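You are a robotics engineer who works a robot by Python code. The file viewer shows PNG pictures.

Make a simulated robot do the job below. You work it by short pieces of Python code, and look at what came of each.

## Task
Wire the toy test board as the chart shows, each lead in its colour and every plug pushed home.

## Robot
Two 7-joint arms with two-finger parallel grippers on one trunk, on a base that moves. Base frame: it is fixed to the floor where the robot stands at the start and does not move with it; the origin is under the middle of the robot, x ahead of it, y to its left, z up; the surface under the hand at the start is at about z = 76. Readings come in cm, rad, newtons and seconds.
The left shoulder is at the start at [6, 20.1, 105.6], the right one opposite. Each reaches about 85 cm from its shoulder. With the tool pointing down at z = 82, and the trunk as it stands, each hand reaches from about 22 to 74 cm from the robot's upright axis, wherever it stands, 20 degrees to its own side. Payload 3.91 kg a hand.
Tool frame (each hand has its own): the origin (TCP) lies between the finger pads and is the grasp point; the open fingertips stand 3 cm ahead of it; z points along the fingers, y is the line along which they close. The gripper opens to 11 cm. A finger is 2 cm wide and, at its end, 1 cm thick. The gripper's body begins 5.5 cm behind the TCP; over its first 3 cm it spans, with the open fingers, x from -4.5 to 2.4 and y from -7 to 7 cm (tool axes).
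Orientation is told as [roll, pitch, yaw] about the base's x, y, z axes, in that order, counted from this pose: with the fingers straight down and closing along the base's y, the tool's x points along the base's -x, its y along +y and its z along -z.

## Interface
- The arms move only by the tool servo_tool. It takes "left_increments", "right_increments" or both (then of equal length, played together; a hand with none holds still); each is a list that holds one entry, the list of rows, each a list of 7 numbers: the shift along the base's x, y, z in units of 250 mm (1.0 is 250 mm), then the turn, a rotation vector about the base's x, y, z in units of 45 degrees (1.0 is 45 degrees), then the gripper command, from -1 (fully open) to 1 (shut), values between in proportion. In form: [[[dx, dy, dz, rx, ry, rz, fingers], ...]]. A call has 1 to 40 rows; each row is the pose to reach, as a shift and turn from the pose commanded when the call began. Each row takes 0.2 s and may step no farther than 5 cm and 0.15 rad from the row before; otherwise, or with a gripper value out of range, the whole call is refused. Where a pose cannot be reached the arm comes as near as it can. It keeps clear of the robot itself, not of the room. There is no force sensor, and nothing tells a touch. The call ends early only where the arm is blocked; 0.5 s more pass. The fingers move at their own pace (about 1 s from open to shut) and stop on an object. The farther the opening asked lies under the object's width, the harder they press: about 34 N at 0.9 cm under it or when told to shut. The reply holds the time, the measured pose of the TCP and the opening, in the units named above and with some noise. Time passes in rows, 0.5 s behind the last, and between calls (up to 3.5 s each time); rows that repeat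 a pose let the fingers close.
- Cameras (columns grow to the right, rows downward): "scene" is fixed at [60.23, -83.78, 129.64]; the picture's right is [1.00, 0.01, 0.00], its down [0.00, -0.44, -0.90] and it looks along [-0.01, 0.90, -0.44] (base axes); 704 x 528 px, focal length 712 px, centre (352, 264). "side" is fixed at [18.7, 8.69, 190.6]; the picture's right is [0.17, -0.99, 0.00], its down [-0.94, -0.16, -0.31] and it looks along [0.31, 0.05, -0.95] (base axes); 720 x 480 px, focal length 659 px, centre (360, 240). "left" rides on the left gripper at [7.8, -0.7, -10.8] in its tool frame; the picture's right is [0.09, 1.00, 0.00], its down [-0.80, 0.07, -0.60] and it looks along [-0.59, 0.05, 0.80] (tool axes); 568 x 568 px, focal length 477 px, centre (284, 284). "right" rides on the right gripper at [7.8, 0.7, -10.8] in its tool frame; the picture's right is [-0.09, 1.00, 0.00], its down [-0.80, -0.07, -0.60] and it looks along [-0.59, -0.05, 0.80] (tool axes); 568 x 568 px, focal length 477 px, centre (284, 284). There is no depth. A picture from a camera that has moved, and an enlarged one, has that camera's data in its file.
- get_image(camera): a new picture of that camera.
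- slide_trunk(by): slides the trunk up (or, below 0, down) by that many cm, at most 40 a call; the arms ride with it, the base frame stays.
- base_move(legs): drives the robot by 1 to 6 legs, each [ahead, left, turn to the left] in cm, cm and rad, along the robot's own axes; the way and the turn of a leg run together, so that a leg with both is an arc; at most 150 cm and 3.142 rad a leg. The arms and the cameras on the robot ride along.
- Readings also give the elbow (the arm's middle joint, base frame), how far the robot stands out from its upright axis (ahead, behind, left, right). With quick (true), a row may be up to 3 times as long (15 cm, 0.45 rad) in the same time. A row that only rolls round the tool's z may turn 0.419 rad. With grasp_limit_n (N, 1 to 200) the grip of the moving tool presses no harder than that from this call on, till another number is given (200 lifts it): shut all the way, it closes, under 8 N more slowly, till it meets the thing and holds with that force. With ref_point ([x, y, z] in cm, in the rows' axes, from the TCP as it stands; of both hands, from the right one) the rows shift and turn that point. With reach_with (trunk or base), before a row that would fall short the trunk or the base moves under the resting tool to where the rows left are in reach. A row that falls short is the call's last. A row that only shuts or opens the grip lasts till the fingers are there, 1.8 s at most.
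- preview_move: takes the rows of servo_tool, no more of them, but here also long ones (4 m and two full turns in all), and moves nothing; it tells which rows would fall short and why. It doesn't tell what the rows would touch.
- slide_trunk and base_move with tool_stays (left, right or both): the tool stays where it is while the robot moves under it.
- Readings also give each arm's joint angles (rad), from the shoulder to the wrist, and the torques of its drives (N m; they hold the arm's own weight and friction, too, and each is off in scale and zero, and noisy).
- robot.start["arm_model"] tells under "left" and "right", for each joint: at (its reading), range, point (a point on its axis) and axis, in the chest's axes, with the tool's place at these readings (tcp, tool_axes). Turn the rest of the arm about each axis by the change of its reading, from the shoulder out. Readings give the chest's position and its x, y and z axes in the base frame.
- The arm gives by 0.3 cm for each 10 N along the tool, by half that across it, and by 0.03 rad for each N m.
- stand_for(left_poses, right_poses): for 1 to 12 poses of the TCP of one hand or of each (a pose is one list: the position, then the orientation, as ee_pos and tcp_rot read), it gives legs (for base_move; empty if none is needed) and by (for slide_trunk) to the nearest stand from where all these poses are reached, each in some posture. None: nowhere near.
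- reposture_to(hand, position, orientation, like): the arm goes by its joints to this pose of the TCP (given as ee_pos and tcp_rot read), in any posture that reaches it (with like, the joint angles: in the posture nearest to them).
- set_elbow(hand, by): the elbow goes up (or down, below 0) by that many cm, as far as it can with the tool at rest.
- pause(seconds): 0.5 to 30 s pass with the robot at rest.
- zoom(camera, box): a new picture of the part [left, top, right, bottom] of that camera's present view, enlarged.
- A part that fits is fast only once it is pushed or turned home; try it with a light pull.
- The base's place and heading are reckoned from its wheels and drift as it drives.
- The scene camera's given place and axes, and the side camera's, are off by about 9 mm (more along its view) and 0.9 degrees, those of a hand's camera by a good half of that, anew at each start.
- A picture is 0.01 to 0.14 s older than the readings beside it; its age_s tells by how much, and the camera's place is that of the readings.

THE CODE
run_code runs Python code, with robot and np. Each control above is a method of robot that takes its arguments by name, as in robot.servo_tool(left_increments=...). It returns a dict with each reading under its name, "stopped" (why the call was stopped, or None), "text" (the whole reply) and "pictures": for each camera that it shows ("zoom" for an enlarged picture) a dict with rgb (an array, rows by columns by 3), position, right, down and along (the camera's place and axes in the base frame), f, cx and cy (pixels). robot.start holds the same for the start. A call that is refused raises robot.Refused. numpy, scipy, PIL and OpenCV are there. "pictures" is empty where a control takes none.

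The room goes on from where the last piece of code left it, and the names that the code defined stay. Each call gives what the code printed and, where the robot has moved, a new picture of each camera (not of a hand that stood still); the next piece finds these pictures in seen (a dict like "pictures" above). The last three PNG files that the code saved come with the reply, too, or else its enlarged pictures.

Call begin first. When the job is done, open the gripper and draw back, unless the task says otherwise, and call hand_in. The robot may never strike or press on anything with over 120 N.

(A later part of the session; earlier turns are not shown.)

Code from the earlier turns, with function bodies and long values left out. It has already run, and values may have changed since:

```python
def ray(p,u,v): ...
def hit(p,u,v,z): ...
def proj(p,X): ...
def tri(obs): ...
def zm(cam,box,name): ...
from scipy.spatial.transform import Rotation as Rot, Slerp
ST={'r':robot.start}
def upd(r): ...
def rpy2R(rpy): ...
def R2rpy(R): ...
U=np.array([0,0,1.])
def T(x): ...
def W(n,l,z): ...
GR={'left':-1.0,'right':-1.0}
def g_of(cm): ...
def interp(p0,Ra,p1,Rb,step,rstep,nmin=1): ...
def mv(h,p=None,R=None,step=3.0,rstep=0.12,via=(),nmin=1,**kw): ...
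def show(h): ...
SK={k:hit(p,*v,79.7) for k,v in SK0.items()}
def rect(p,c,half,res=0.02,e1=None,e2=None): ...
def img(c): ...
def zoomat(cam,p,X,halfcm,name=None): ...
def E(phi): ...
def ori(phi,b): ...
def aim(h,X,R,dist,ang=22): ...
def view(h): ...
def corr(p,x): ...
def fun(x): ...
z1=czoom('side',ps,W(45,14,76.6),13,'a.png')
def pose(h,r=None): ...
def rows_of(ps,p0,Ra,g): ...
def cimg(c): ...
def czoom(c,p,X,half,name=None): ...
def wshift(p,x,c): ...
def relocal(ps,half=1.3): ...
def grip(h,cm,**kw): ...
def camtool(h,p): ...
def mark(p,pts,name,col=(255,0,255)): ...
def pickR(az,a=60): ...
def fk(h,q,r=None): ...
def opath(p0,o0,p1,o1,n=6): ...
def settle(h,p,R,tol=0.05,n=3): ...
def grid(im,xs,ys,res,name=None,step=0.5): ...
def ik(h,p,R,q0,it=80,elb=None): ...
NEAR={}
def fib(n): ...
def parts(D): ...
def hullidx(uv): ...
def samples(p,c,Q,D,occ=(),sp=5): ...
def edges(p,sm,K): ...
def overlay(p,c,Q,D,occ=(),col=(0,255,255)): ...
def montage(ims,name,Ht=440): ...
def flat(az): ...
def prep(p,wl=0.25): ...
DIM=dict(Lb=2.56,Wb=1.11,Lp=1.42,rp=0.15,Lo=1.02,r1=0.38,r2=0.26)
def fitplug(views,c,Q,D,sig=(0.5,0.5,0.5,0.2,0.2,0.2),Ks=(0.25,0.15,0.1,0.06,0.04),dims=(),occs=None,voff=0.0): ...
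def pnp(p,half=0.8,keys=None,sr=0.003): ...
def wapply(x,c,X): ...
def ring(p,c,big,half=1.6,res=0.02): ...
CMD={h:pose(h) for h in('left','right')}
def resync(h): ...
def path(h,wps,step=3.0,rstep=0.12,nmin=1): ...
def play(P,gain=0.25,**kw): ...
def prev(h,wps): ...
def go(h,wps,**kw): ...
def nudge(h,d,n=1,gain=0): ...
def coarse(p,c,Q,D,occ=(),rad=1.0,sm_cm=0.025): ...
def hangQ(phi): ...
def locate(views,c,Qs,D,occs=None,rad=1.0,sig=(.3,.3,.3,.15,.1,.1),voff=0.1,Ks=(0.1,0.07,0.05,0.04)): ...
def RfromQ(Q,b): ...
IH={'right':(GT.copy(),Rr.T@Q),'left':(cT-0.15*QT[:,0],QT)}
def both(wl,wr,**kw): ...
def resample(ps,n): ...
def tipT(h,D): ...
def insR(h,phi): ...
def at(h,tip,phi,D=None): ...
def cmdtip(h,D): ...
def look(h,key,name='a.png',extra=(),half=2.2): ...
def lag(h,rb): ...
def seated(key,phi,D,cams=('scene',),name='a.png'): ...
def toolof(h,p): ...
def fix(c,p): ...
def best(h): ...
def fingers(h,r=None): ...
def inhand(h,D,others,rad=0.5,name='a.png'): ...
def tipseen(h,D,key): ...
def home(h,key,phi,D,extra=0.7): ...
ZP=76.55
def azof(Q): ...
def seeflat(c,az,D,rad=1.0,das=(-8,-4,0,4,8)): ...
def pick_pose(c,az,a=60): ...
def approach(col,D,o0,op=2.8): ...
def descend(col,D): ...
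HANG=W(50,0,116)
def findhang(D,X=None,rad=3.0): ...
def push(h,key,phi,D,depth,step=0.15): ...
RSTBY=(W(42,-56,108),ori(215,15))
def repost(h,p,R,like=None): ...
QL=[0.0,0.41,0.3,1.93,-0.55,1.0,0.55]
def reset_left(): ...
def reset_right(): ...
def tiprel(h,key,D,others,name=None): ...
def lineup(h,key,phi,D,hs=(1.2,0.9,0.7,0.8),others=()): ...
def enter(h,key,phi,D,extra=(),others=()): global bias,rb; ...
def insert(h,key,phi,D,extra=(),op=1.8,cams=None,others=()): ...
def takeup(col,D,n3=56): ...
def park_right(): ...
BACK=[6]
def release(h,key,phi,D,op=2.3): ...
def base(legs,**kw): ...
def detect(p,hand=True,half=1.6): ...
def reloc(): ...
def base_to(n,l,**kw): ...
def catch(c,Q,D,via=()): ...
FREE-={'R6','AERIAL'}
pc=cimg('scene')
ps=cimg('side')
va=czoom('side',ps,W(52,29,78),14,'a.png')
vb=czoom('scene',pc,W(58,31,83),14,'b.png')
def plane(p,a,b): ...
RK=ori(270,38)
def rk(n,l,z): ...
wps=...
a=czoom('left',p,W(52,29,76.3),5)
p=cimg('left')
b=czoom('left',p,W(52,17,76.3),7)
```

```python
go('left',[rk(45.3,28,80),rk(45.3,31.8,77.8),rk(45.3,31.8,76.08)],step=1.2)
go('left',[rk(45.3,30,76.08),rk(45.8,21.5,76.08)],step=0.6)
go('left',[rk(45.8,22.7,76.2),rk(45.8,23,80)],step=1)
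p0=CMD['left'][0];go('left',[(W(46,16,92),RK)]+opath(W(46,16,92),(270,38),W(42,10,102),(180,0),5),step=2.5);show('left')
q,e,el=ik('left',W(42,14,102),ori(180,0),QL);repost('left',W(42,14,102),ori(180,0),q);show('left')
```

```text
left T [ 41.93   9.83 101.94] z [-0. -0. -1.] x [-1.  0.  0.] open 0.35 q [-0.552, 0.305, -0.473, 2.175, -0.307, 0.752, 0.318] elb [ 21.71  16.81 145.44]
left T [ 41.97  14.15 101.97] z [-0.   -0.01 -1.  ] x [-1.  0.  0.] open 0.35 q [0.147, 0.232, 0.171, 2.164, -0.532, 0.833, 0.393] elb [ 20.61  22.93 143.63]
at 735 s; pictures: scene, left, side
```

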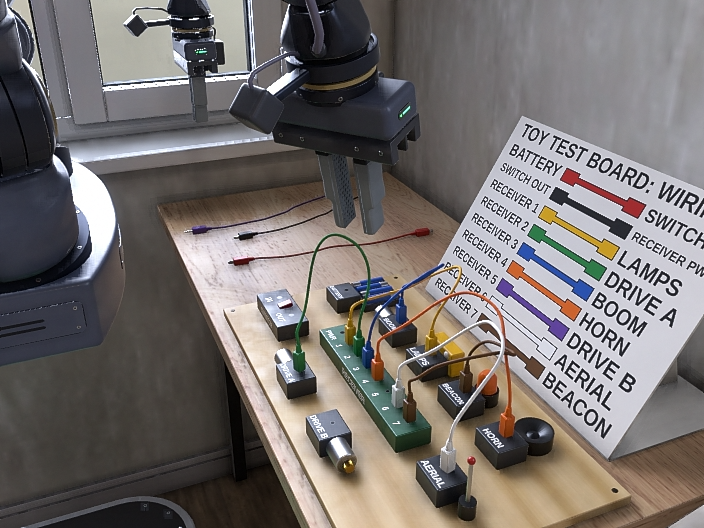

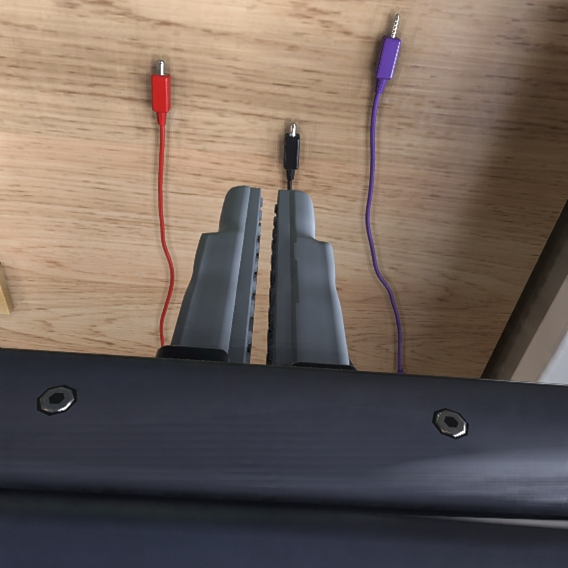

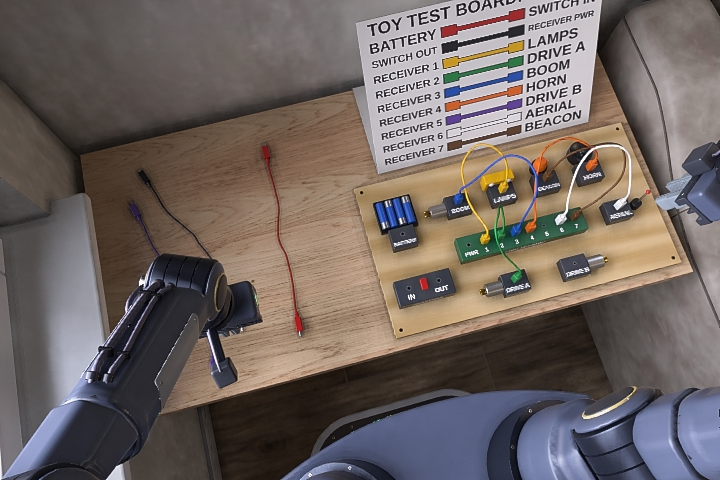

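```python
prep.__defaults__=(0.25,)
p=cimg('left')
for k,a,b in [('purple',(393,38),(385,78)),('black',(293,138),(291,169)),('red',(161,76),(161,112))]:
    A,B=hit(p,*a,77.05),hit(p,*b,77.05);d=T((A-B)*100);NEAR[k]=(np.r_[((A+B)/2)[:2],ZP],np.degrees(np.arctan2(d[1],d[0]))%360);print(k,T(NEAR[k][0]),round(NEAR[k][1]))
im1=approach('purple',DIM,(180,0),op=2.6)
im=takeup('purple',DIM,56)
base_to(0,-22,tool_stays='left');show('left');show('right')
go('left',[(HANG,ori(90,-10))],step=0.3);go('right',[RSTBY]);upd(robot.pause(seconds=10));reloc()
c,Q,ims=findhang(DIM);montage([im]+ims,'a.png',300)
```

```text
purple [41.11 21.54 76.55] 180
black [48.35 15.6  76.55] 182
red [44.81  5.91 76.55] 176
left T [43.2  21.42 81.38] z [-0.87  0.01 -0.5 ] x [-0.5  -0.    0.87] open 2.6 q [0.34, 1.295, 0.007, 1.229, -0.489, 1.63, 0.101] elb [ 43.77  24.12 117.4 ]
plug [41.31 21.61 76.55] 176.8 ([0.61], [0.72])
plug [41.18 21.5  76.55] 177.3 ([0.71], [0.65])
opening 1.07
opening 1.07
[10.01, -20.13, 0.43] [  0.67 -22.19 113.01]
left T [5.0030e+01 8.0000e-02 1.1601e+02] z [ 0.    0.17 -0.99] x [-0.    0.99  0.17] open 1.07 q [0.11, 0.485, 0.478, 1.415, -0.707, 1.508, -1.107] elb [ 22.05   9.67 140.34]
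right T [ 35.13 -62.46 108.11] z [ 0.21  0.15 -0.97] x [-0.79 -0.55 -0.26] open 1.75 q [1.309, 0.019, 0.716, 1.939, -0.065, 0.901, -1.21] elb [  6.71 -54.8  144.72]
[0, 2] [0.09841311 0.27721965 0.00130482] 0.043959155476926526
hanging [50.48 -5.02 85.67] phi 321 axis [-0.   -0.01 -1.  ] ([0.72, 0.66], [0.9, 0.87], [array([-0.3,  0.1]), array([-0. , -0.3])])
at 787 s; pictures: scene, right, left, side, a.png
```

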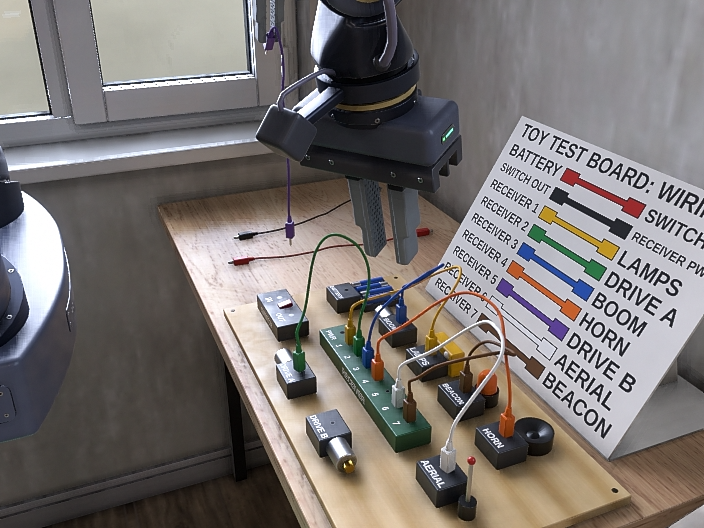

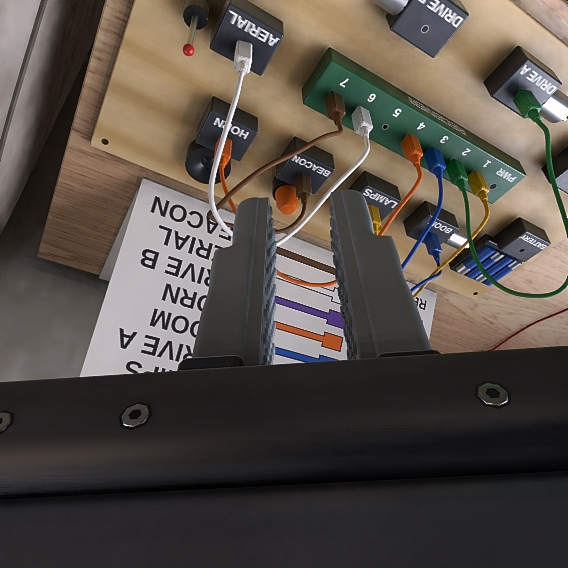

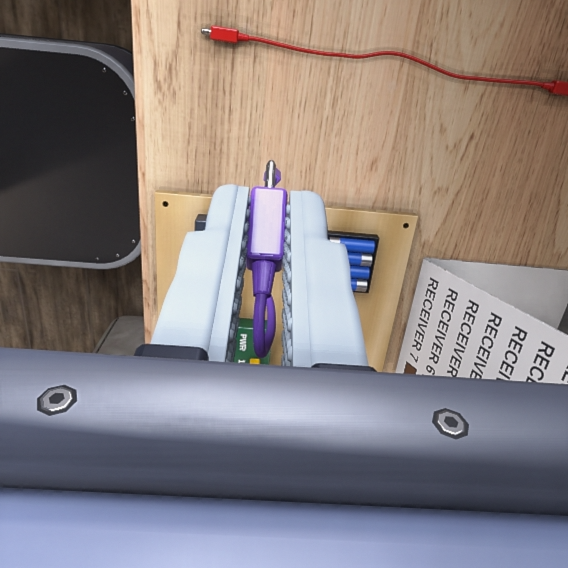

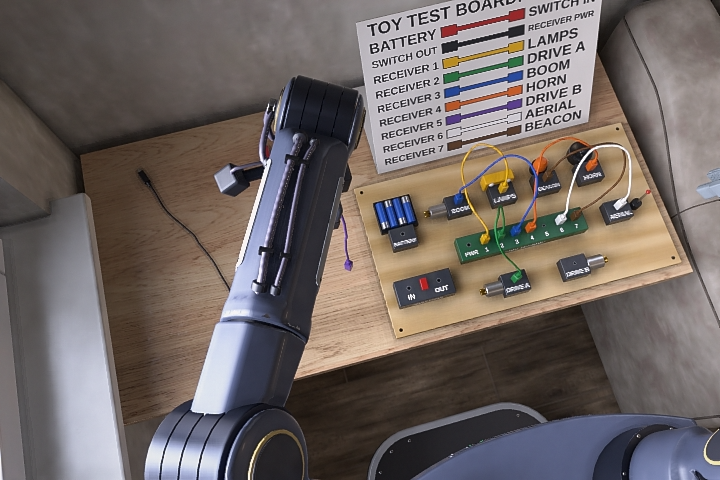

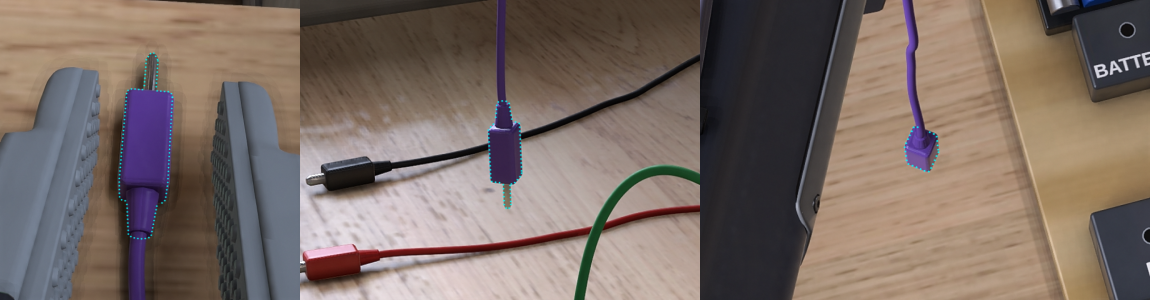

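```python
Q=Rot.from_rotvec(-np.pi/2*U).as_matrix()@Q;print(T(Q[:,2]))
ims=catch(c,Q,DIM,via=[(W(42,-32,108),ori(228,25))]);montage(ims,'b.png',300)
both([(W(50,-1,116),ori(90,0)),at('left',W(49,-5,108),95),at('left',W(47,-22,104),125),at('left',W(46,-39,102),165),at('left',W(46.5,-41.5,95),180),at('left',W(48,-41,88),180),at('left',SK['R5']+W(-0.3,0,4),180)],
     [at('right',W(50,-8,92),232),at('right',W(48,-19,102),235),at('right',W(46,-39,103),235),at('right',W(44,-57,101),235),at('right',W(43,-59,96),235),at('right',W(42,-58,92),235),at('right',W(42,-57,90),235)],step=2,rstep=0.1)
show('left');show('right')
resL=inhand('left',DIM,['scene'])
```

```text
[-0.63 -0.78  0.  ]
right T [47.79 -8.4  87.94] z [ 0.33  0.42 -0.84] x [-0.53 -0.65 -0.54] open 2.98 q [-0.401, 1.154, 0.182, 1.696, -1.864, 0.222, 1.33] elb [ 34.87 -35.71 130.34]
hanging [50.41 -4.97 85.66] shift [-0.08  0.04 -0.01] w [-0.64 -0.77  0.02] ([0.65, 0.71], [0.6, 0.93], [array([-3. ,  1.2]), array([-0.6,  2.1])])
opening 1.09
left T [ 47.85 -40.86  88.6 ] z [ 0.5   0.   -0.87] x [-0.87  0.   -0.5 ] open 1.07 q [-1.084, 1.361, -0.377, 1.377, -0.583, 0.464, 1.436] elb [ 21.86 -27.12 129.53]
right T [ 40.96 -58.46  94.91] z [ 0.31  0.45 -0.84] x [-0.48 -0.69 -0.55] open 1.09 q [1.536, 0.785, 1.148, 1.911, -0.646, 0.723, -1.152] elb [  7.31 -72.94 127.14]
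left pnp 1 [0. 0. 0.] c [-0.793  0.184  3.019] axis [0.434 0.001 0.901] b 25.7 tip [0.38 0.19 5.45] ([0.59, 0.21], [0.74, 0.2], [array([ 6.8, 23.7]), array([-6.1, 20.2])])
at 806 s; pictures: scene, right, left, side, b.png, a.png
```

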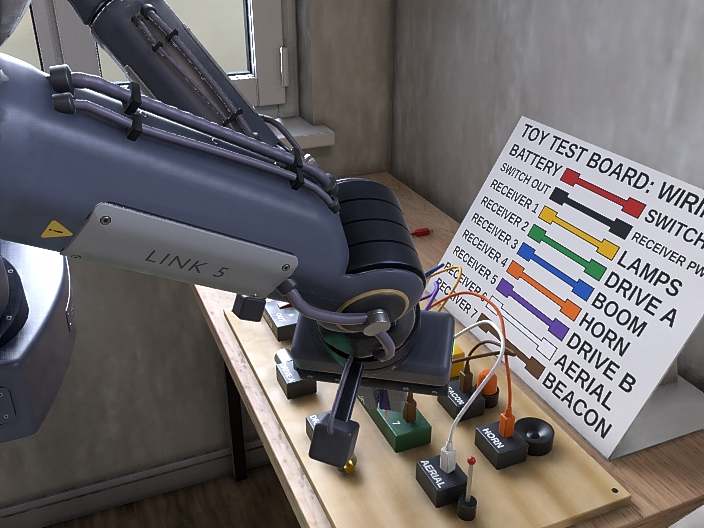

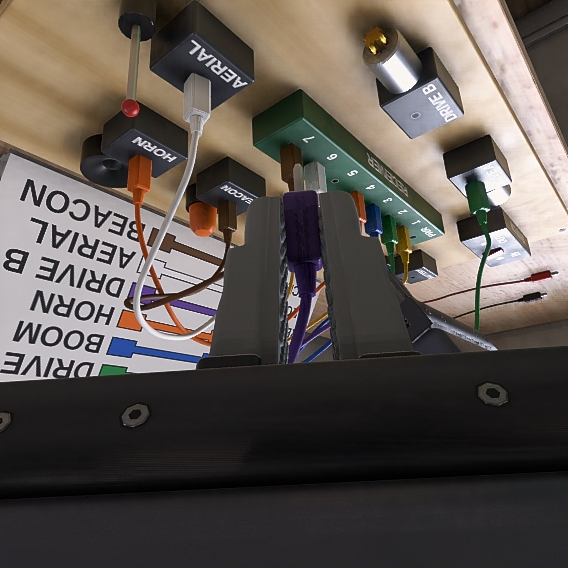

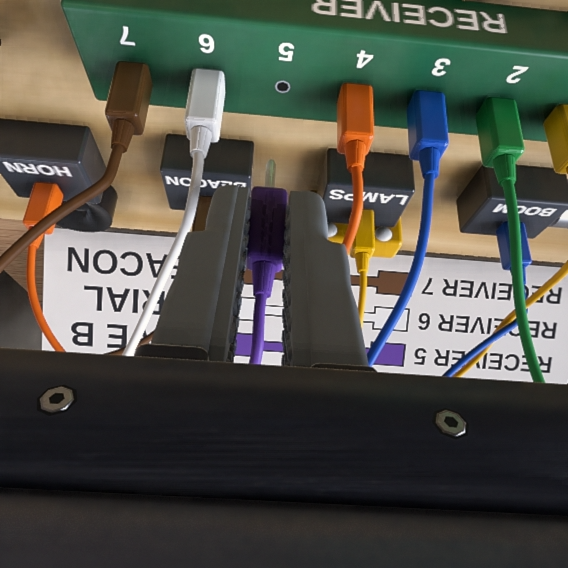

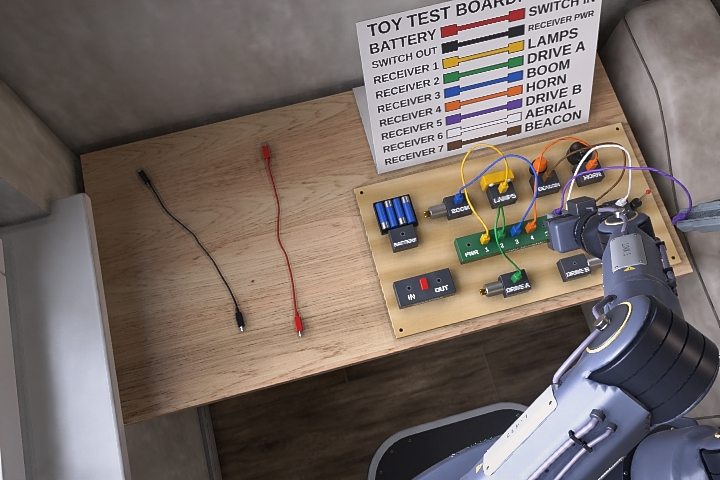

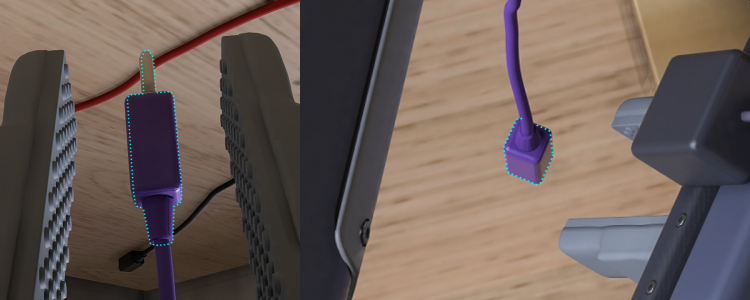

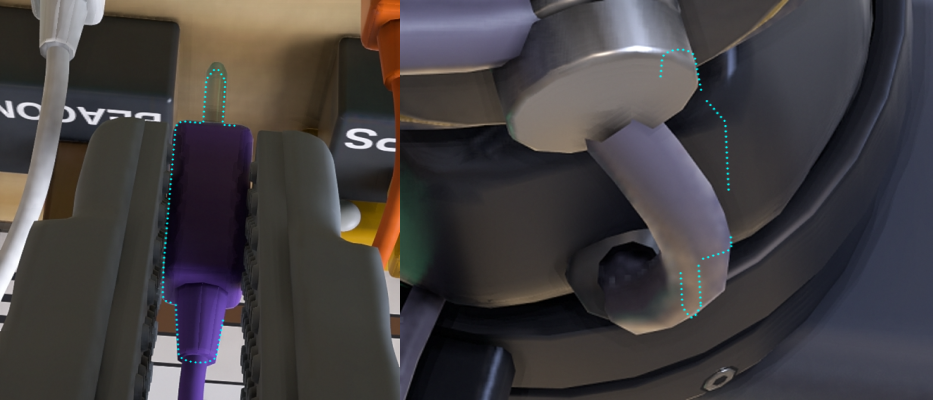

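```python
go('right',[at('right',W(45,-60,90),245),at('right',W(47,-60,88.5),262)],step=1.5,rstep=0.08);show('right')
resL=inhand('left',DIM,['scene'])
```

```text
right T [ 46.68 -61.85  93.44] z [ 0.08  0.54 -0.84] x [-0.12 -0.83 -0.55] open 1.09 q [1.274, 1.03, 1.131, 1.429, -0.702, 1.222, -1.583] elb [ 14.97 -74.   120.03]
left pnp 1 [0. 0. 0.] c [-0.507  0.049  3.164] axis [ 0.515 -0.006  0.857] b 31.0 tip [0.88 0.03 5.48] ([0.62, 0.33], [0.81, 0.39], [array([-3. , -9.9]), array([ 2.5, -8.4])])
at 808 s; pictures: scene, right, side, a.png
```

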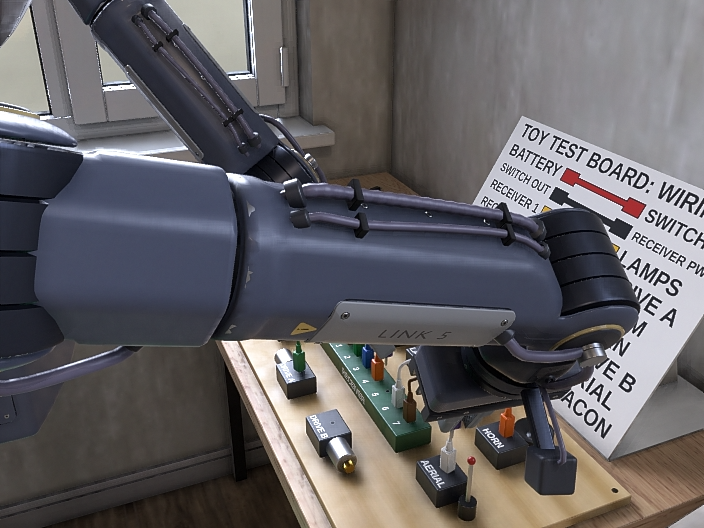

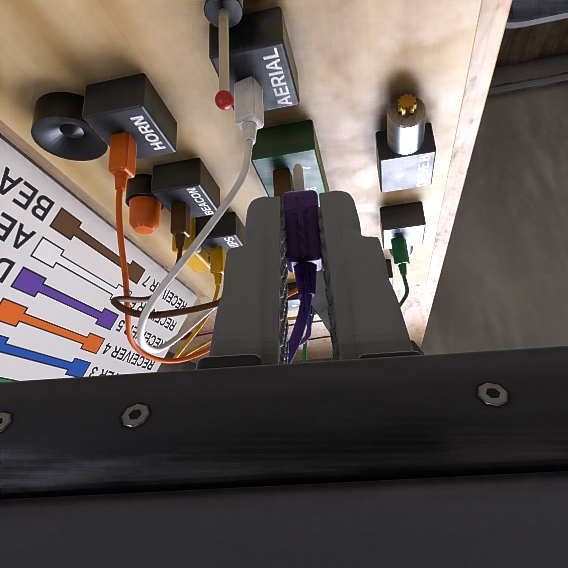

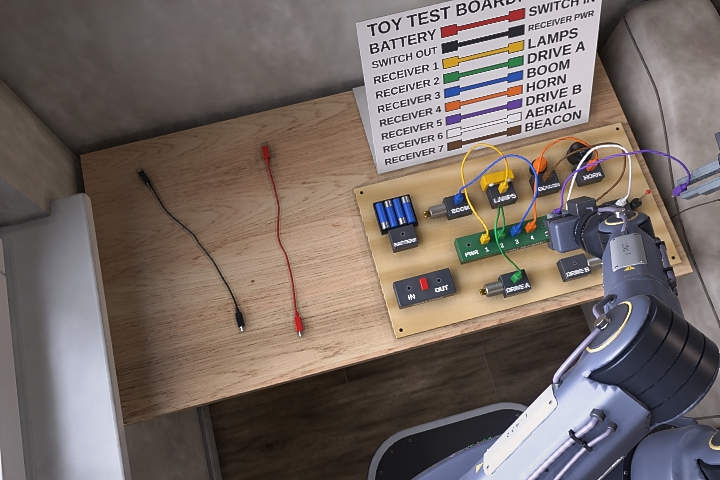

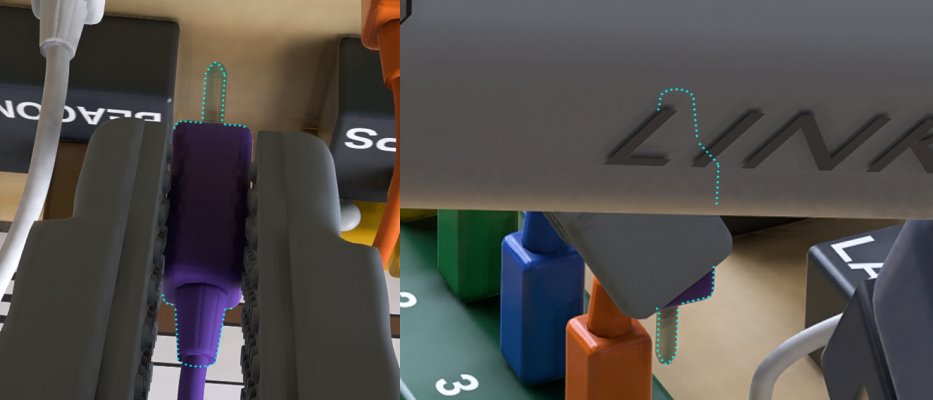

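```python
def inhand1(h,D,name='a.png'):
    t,R=best(h);cT,QT=IH[h];X=t+R@cT;Q=R@QT;p=cimg(h);v=czoom(h,p,X+R@[0,0,0.5],3.);oc=fingers(h)
    u0,sc=coarse(v,X,Q,D,oc,0.45);w=dict(v);d=u0-proj(v,X);w['cx']+=d[0];w['cy']+=d[1]
    c2,Q2,_,_,ql=fitplug([w],X,Q,D,sig=(.1,.1,.1,.005,.005,.005),Ks=(0.07,0.05,0.04),occs=[oc]);Lt=D['Lb']/2+D['Lp']
    a,dd=ray(v,*proj(w,c2+Q2[:,0]*Lt));tip0=X+Q[:,0]*Lt;tip=a+dd*((tip0-a)@Q[:,2])/(dd@Q[:,2]);c=tip-Q[:,0]*Lt
    im=overlay(v,c,Q,D,oc)
    if name: montage([im],name,400)
    print(h,'c',(R.T@(c-t)).round(3),'tip',(R.T@(tip-t)).round(2),round(sc,2),ql);return R.T@(c-t),QT
IH['left']=inhand1('left',DIM,'d.png')
p,R=at('left',SK['R5']-1.4*U,180);print(prev('left',[(p,R),(p+1.5*U+1.3*E(180),R),(p+7*U+6*E(180),R),(W(40,-43,102),ori(178,15)),(W(42,-14,105),ori(176,5))])['text'])
insert('left','R5',180,DIM,op=1.7,others=('scene',));show('left')
```

```text
left c [-0.506  0.111  2.955] tip [0.84 0.11 5.29] 0.62 [0.73]
every row is in reach
[own [-0.14 -0.4   1.09] res 1.6] 1.2 [-0.14 -0.38  1.11] 1 True | [own [ 0.   -0.02  0.93] res 0.9] 0.9 [ 0.04 -0.02  0.91] 1 True | [own [-0.1  -0.03  0.74] res 0.8] 0.7 [-0.06 -0.02  0.72] 1 True | [own [0.03 0.02 0.84] res 1.1] 0.8 [0.03 0.03 0.85] 1 True | bias [-0.12 -0.39 -0.06] sd [0.02 0.03 0.02]
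depth 0.30 lag [ 0.07 -0.    0.09] seen [ 0.09  0.15 -0.07] 0
depth 0.55 lag [0.19 0.1  0.17] seen [ 0.21  0.24 -0.24] 0
depth 0.92 lag [0.03 0.07 0.13] seen [ 0.1   0.36 -0.82] 0
depth 1.52 lag [-0.01  0.05  0.35] seen [ 0.03  0.2  -1.03] 0
depth 1.82 lag [ 0.1  -0.01  0.54] seen [ 0.13  0.12 -1.14] 0
depth 2.12 lag [ 0.08 -0.02  0.8 ] seen [ 0.14  0.13 -1.17] 0
reached 1.32
R5 height above seat -0.01 [0.7]
R5 height above seat 0.15 [0.31]
left T [ 42.16 -40.61  90.22] z [ 0.5  -0.   -0.87] x [-0.87  0.   -0.5 ] open 1.71 q [-1.227, 1.283, -0.4, 1.557, -0.593, 0.431, 1.555] elb [ 17.44 -27.56 132.54]
at 822 s; pictures: scene, left, side, a.png, b.png, c.png
```

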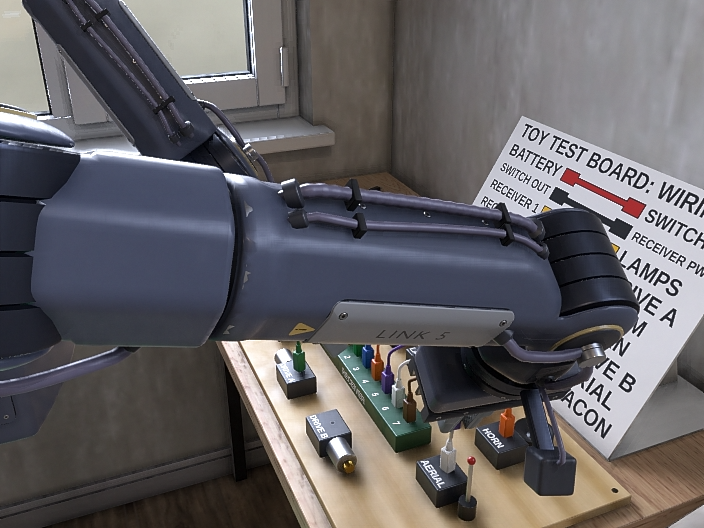

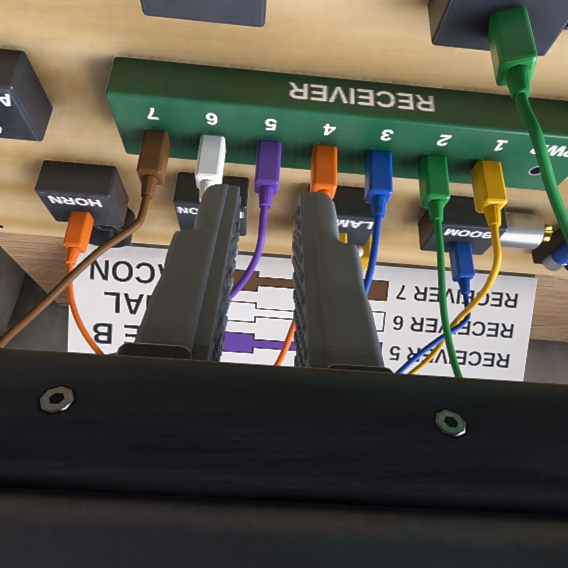

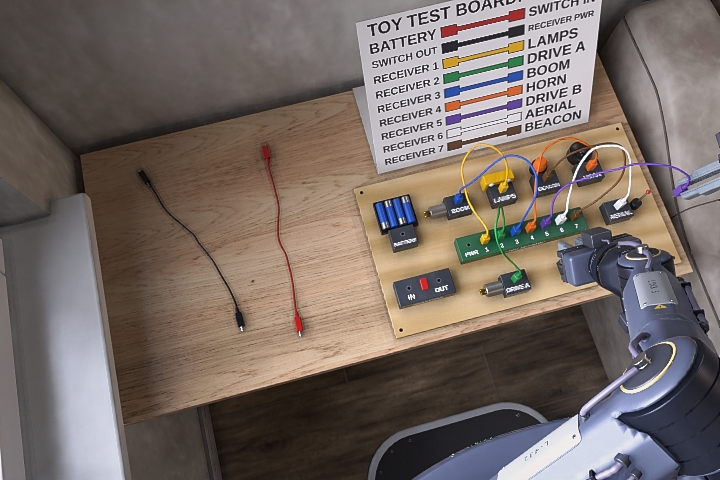

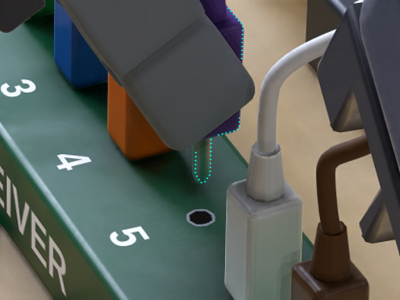

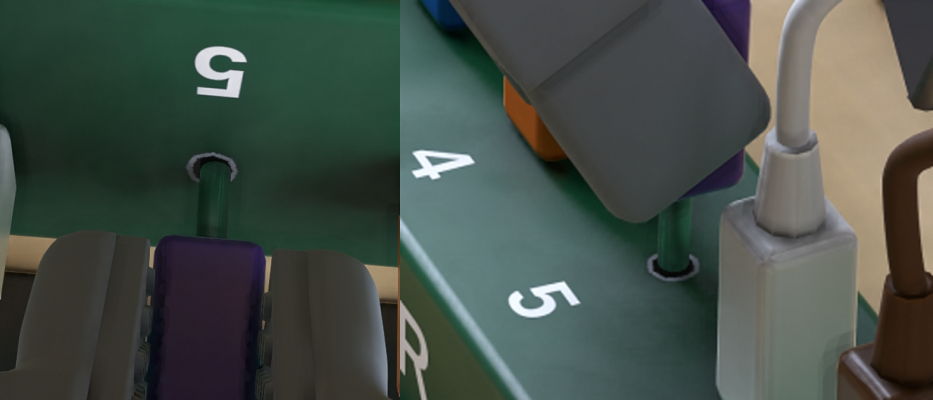

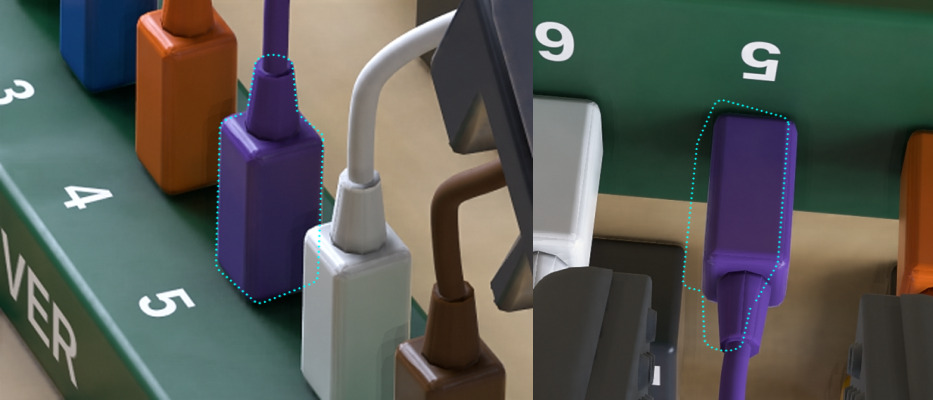

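```python
FREE-={'R5'}
go('left',[(W(40,-42,96),ori(180,25)),(W(39,-41,104),ori(178,15)),(W(42,-14,106),ori(176,5)),(W(45,0,105),ori(176,0))],step=2.5);show('left')
go('right',[at('right',W(43,-57,90),240),at('right',W(41,-49,88),205),at('right',SK['DB']+3*U,185)],step=1.5,rstep=0.1);show('right')
IH['right']=inhand1('right',DIM,'d.png');resR=inhand('right',DIM,['scene'])
```

```text
left T [ 45.18  -0.13 105.17] z [ 0. -0. -1.] x [-1.    0.07 -0.  ] open 1.71 q [-0.237, 0.415, -0.208, 1.799, -0.326, 0.972, 0.162] elb [ 20.08   5.51 143.05]
right T [ 40.18 -43.8   87.6 ] z [ 0.54  0.05 -0.84] x [-0.83 -0.08 -0.55] open 1.09 q [0.093, 0.768, -0.152, 2.398, 0.077, -0.644, -0.44] elb [ 29.97 -52.7  135.2 ]
right c [-0.366  0.007  2.973] tip [1.1  0.01 5.24] 0.66 [0.68]
right pnp 1 [0. 0. 0.] c [-0.347  0.003  2.973] axis [ 0.528 -0.008  0.849] b 31.9 tip [ 1.08 -0.02  5.27] ([0.69, 0.61], [0.89, 0.8], [array([-0.4, -0.7]), array([ 0.1, -0.7])])
at 831 s; pictures: scene, right, left, side, d.png, a.png
```

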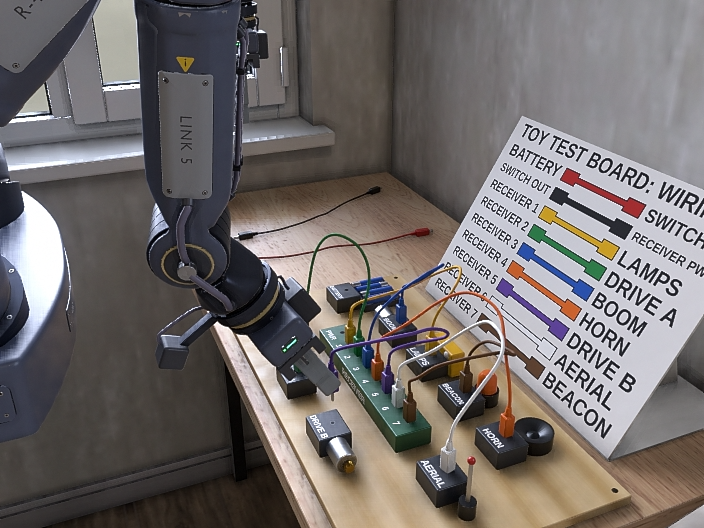

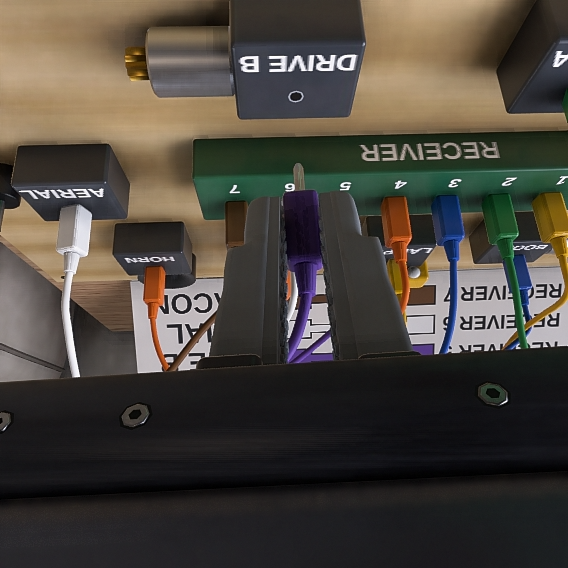

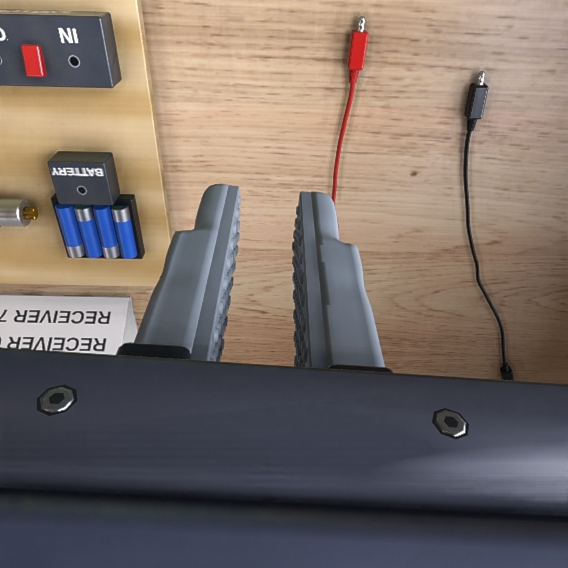

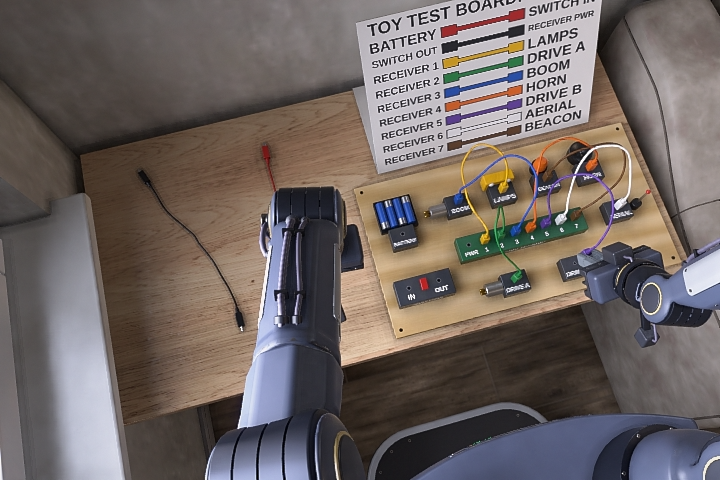

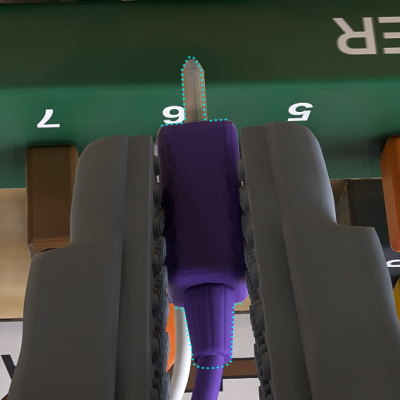

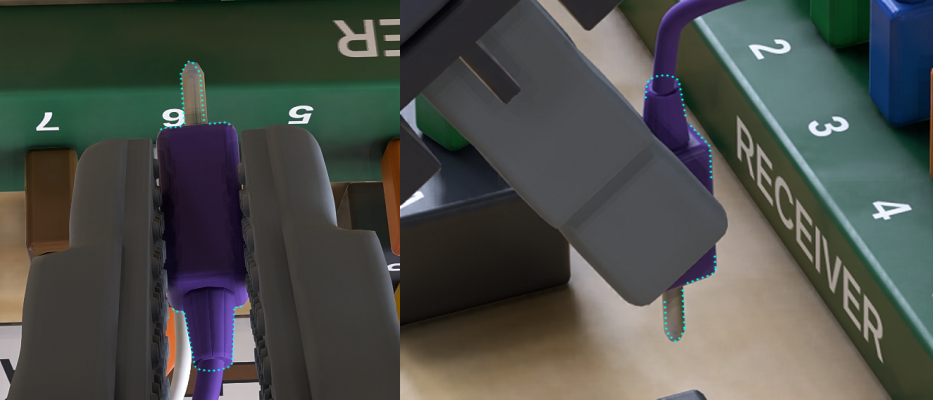

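```python
BACK[0]=3.5
p,R=at('right',SK['DB']-1.4*U,185);t=prev('right',[(p,R),(p+1.5*U+1.3*E(185),R),(p+7*U+3.5*E(185),R),(W(37,-50,102),ori(195,18)),RSTBY])['text'];print(t)
assert t.startswith('every')
insert('right','DB',185,DIM,op=2.0,others=('scene',));show('right');BACK[0]=6
```

```text
every row is in reach
[own [-0.09 -0.05  1.13] res 2.1] 1.2 [ 0.08 -0.02  1.05] 1 True | [own [-0.16 -0.08  0.99] res 1.9] 0.9 [-0.08 -0.06  0.96] 1 True | [own [-0.14 -0.03  0.71] res 1.6] 0.7 [-0.09 -0.02  0.69] 1 True | [own [-0.07 -0.03  0.88] res 1.6] 0.8 [ 0.02 -0.01  0.84] 1 True | bias [ 0.01 -0.06 -0.11] sd [0.03 0.04 0.03]
depth 0.30 lag [ 0.06 -0.03 -0.08] seen [-0.02  0.03 -0.19] 0
depth 0.55 lag [-0.01 -0.08  0.1 ] seen [-0.02  0.01 -0.4 ] 0
depth 0.92 lag [ 0.04 -0.06  0.02] seen [ 0.    0.06 -0.78] 0
depth 1.52 lag [0.   0.06 0.13] seen [-0.01  0.06 -1.36] 0
depth 1.82 lag [0.01 0.14 0.34] seen [-0.1   0.17 -1.27] 0
depth 2.12 lag [-0.02  0.14  0.62] seen [-0.1   0.17 -1.28] 0
reached 1.50
DB height above seat -0.02 [0.89]
DB height above seat 0.10 [0.6]
right T [ 36.59 -43.88  90.27] z [ 0.54  0.05 -0.84] x [-0.84 -0.07 -0.54] open 1.98 q [0.08, 0.653, -0.168, 2.532, 0.07, -0.661, -0.44] elb [ 26.87 -53.07 137.76]
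at 844 s; pictures: scene, right, side, a.png, b.png, c.png
```

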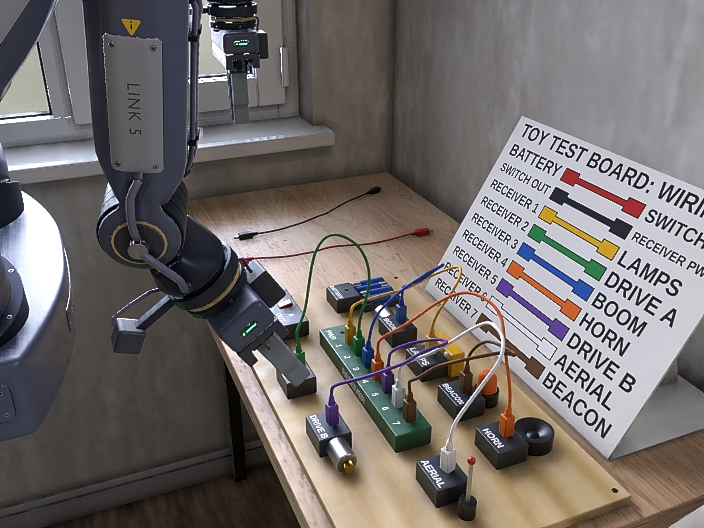

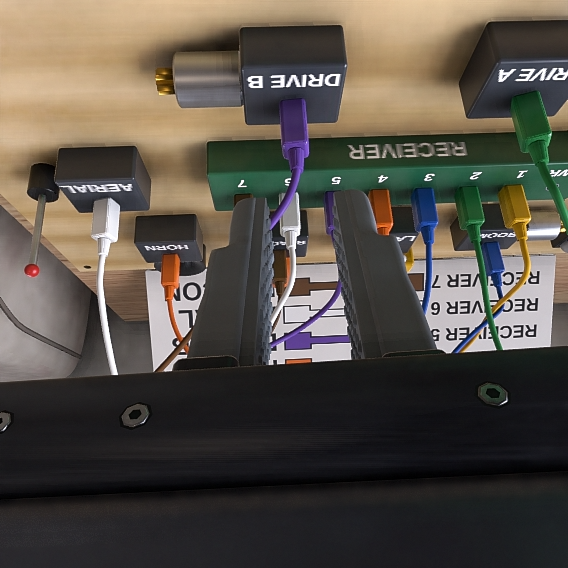

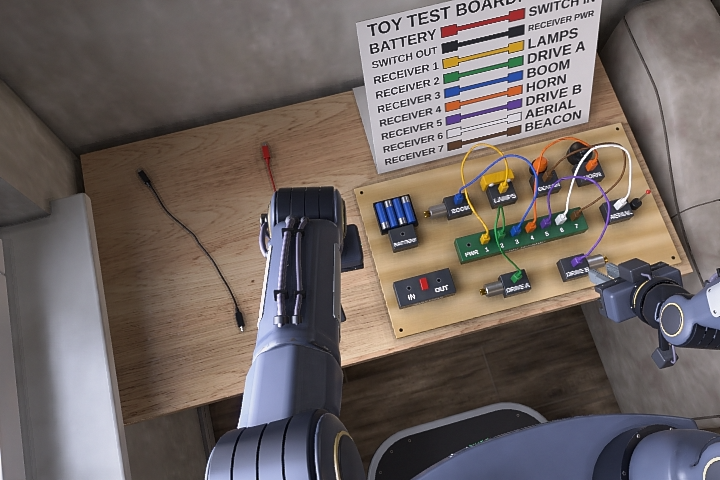

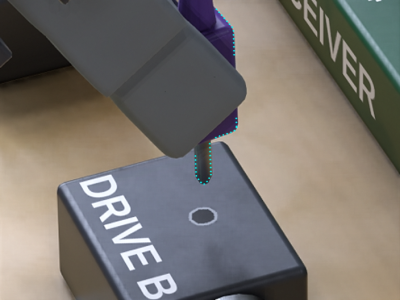

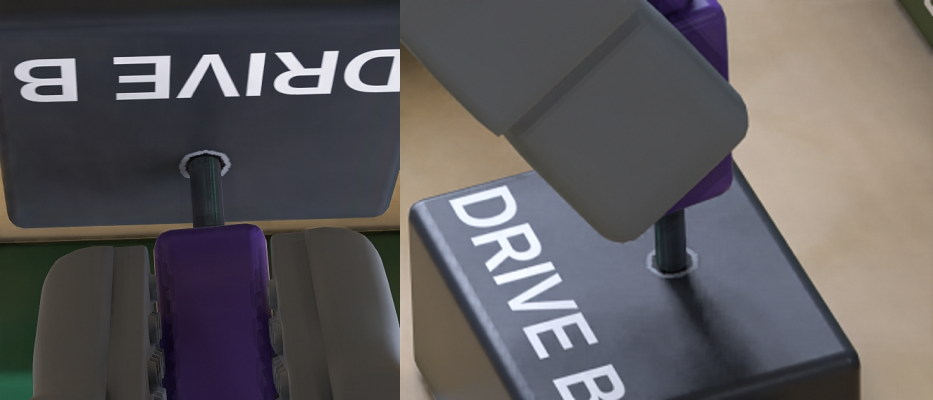

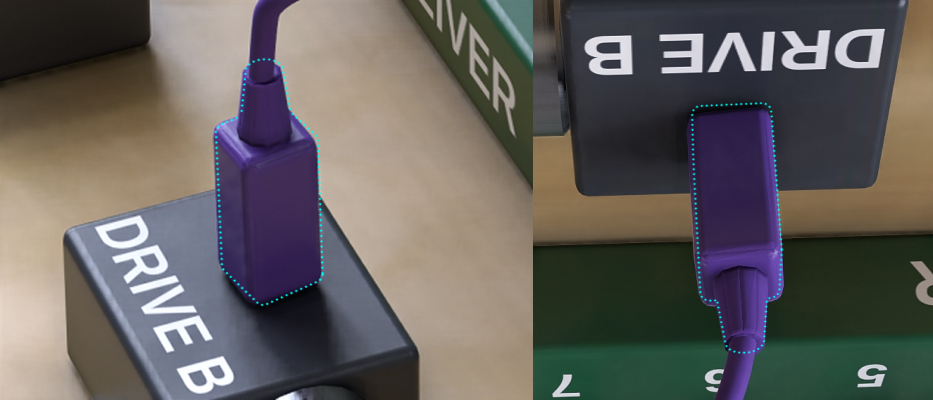

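```python
FREE-={'DB'}
go('right',[(W(37,-50,102),ori(195,18)),(W(36,-62,108),ori(215,15))],step=2.5);show('right')
if ST['r']['right_joint angles'][2]<0.1 or ST['r']['right_joint angles'][5]<0:
    q,e,el=ik('right',W(36,-62,108),ori(215,15),[1.3,0.1,0.7,1.9,-0.1,0.9,-1.2]);repost('right',W(36,-62,108),ori(215,15),q);show('right')
go('left',[(W(36,-19,106),ori(176,0))])
base_to(7,-10);show('left');show('right');reloc()
prep.__defaults__=(0.8,)
DB_=dict(DIM,Lp=1.1,rp=0.24)
im1=approach('black',DB_,(176,0),op=2.6)
c,az=NEAR['black'];p=cimg('left');qa=czoom('left',p,c,3.2);pc=cimg('scene');qb=czoom('scene',pc,NEAR['red'][0],3)
c1,Q1,D1,off,ql=fitplug([qa],c,flat(az),DB_,sig=(.2,.2,.005,.002,.005,.05),dims=['Lp','rp'],Ks=(0.15,0.1,0.06,0.04));print(D1,ql)
cr,azr=NEAR['red'];c2,Q2,ims,info=locate([qb],cr,[flat(azr)],DB_,rad=0.6,sig=(.2,.2,.01,.002,.005,.05));prep(qb,0.25);c2,Q2,D2,off,ql=fitplug([qb],c2,Q2,DB_,sig=(.2,.2,.05,.002,.005,.05),dims=['Lp','rp'],Ks=(0.15,0.1,0.06,0.04));print(D2,ql)
montage([overlay(qa,c1,Q1,D1),overlay(qb,c2,Q2,D2)],'a.png',528)
```

```text
right T [ 36.06 -62.13 108.  ] z [ 0.22  0.15 -0.96] x [-0.79 -0.55 -0.26] open 1.98 q [-0.374, 0.054, -0.995, 1.934, 0.019, 0.887, -1.267] elb [  8.35 -53.2  145.06]
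right T [ 36.07 -62.12 107.95] z [ 0.21  0.15 -0.97] x [-0.79 -0.55 -0.26] open 1.98 q [0.986, 0.037, 0.41, 1.93, -0.07, 0.892, -1.189] elb [  7.1  -55.11 144.54]
[9.69, -6.18, 0.426] [  6.91 -10.04 112.86]
left T [ 42.26  -6.79 106.13] z [ 0.  0. -1.] x [-1.    0.07 -0.  ] open 1.71 q [-0.679, 0.468, -0.077, 1.944, -0.311, 0.956, 0.742] elb [ 24.53  11.3  144.93]
right T [ 42.11 -49.82 107.97] z [ 0.21  0.15 -0.97] x [-0.79 -0.55 -0.26] open 1.98 q [0.983, 0.037, 0.412, 1.93, -0.079, 0.894, -1.18] elb [ 13.15 -42.56 144.59]
[4, 3] [ 0.11292172 -0.16315172  0.00052193] 0.817071726137101
left T [50.62 15.64 81.55] z [-0.87 -0.03 -0.5 ] x [-0.5  -0.01  0.87] open 2.58 q [0.143, 1.492, -0.215, 0.82, -0.182, 1.831, 0.003] elb [ 46.07  15.54 113.81]
plug [48.47 15.56 76.55] 182.4 ([0.53], [0.75])
{'Lb': 2.56, 'Wb': 1.11, 'Lp': np.float64(0.9021099843993927), 'rp': np.float64(0.284201018725273), 'Lo': 1.02, 'r1': 0.38, 'r2': 0.26} [0.77]
{'Lb': 2.56, 'Wb': 1.11, 'Lp': np.float64(0.9493203271197928), 'rp': np.float64(0.219576904100999), 'Lo': 1.02, 'r1': 0.38, 'r2': 0.26} [0.81]
at 860 s; pictures: scene, right, left, side, a.png
```

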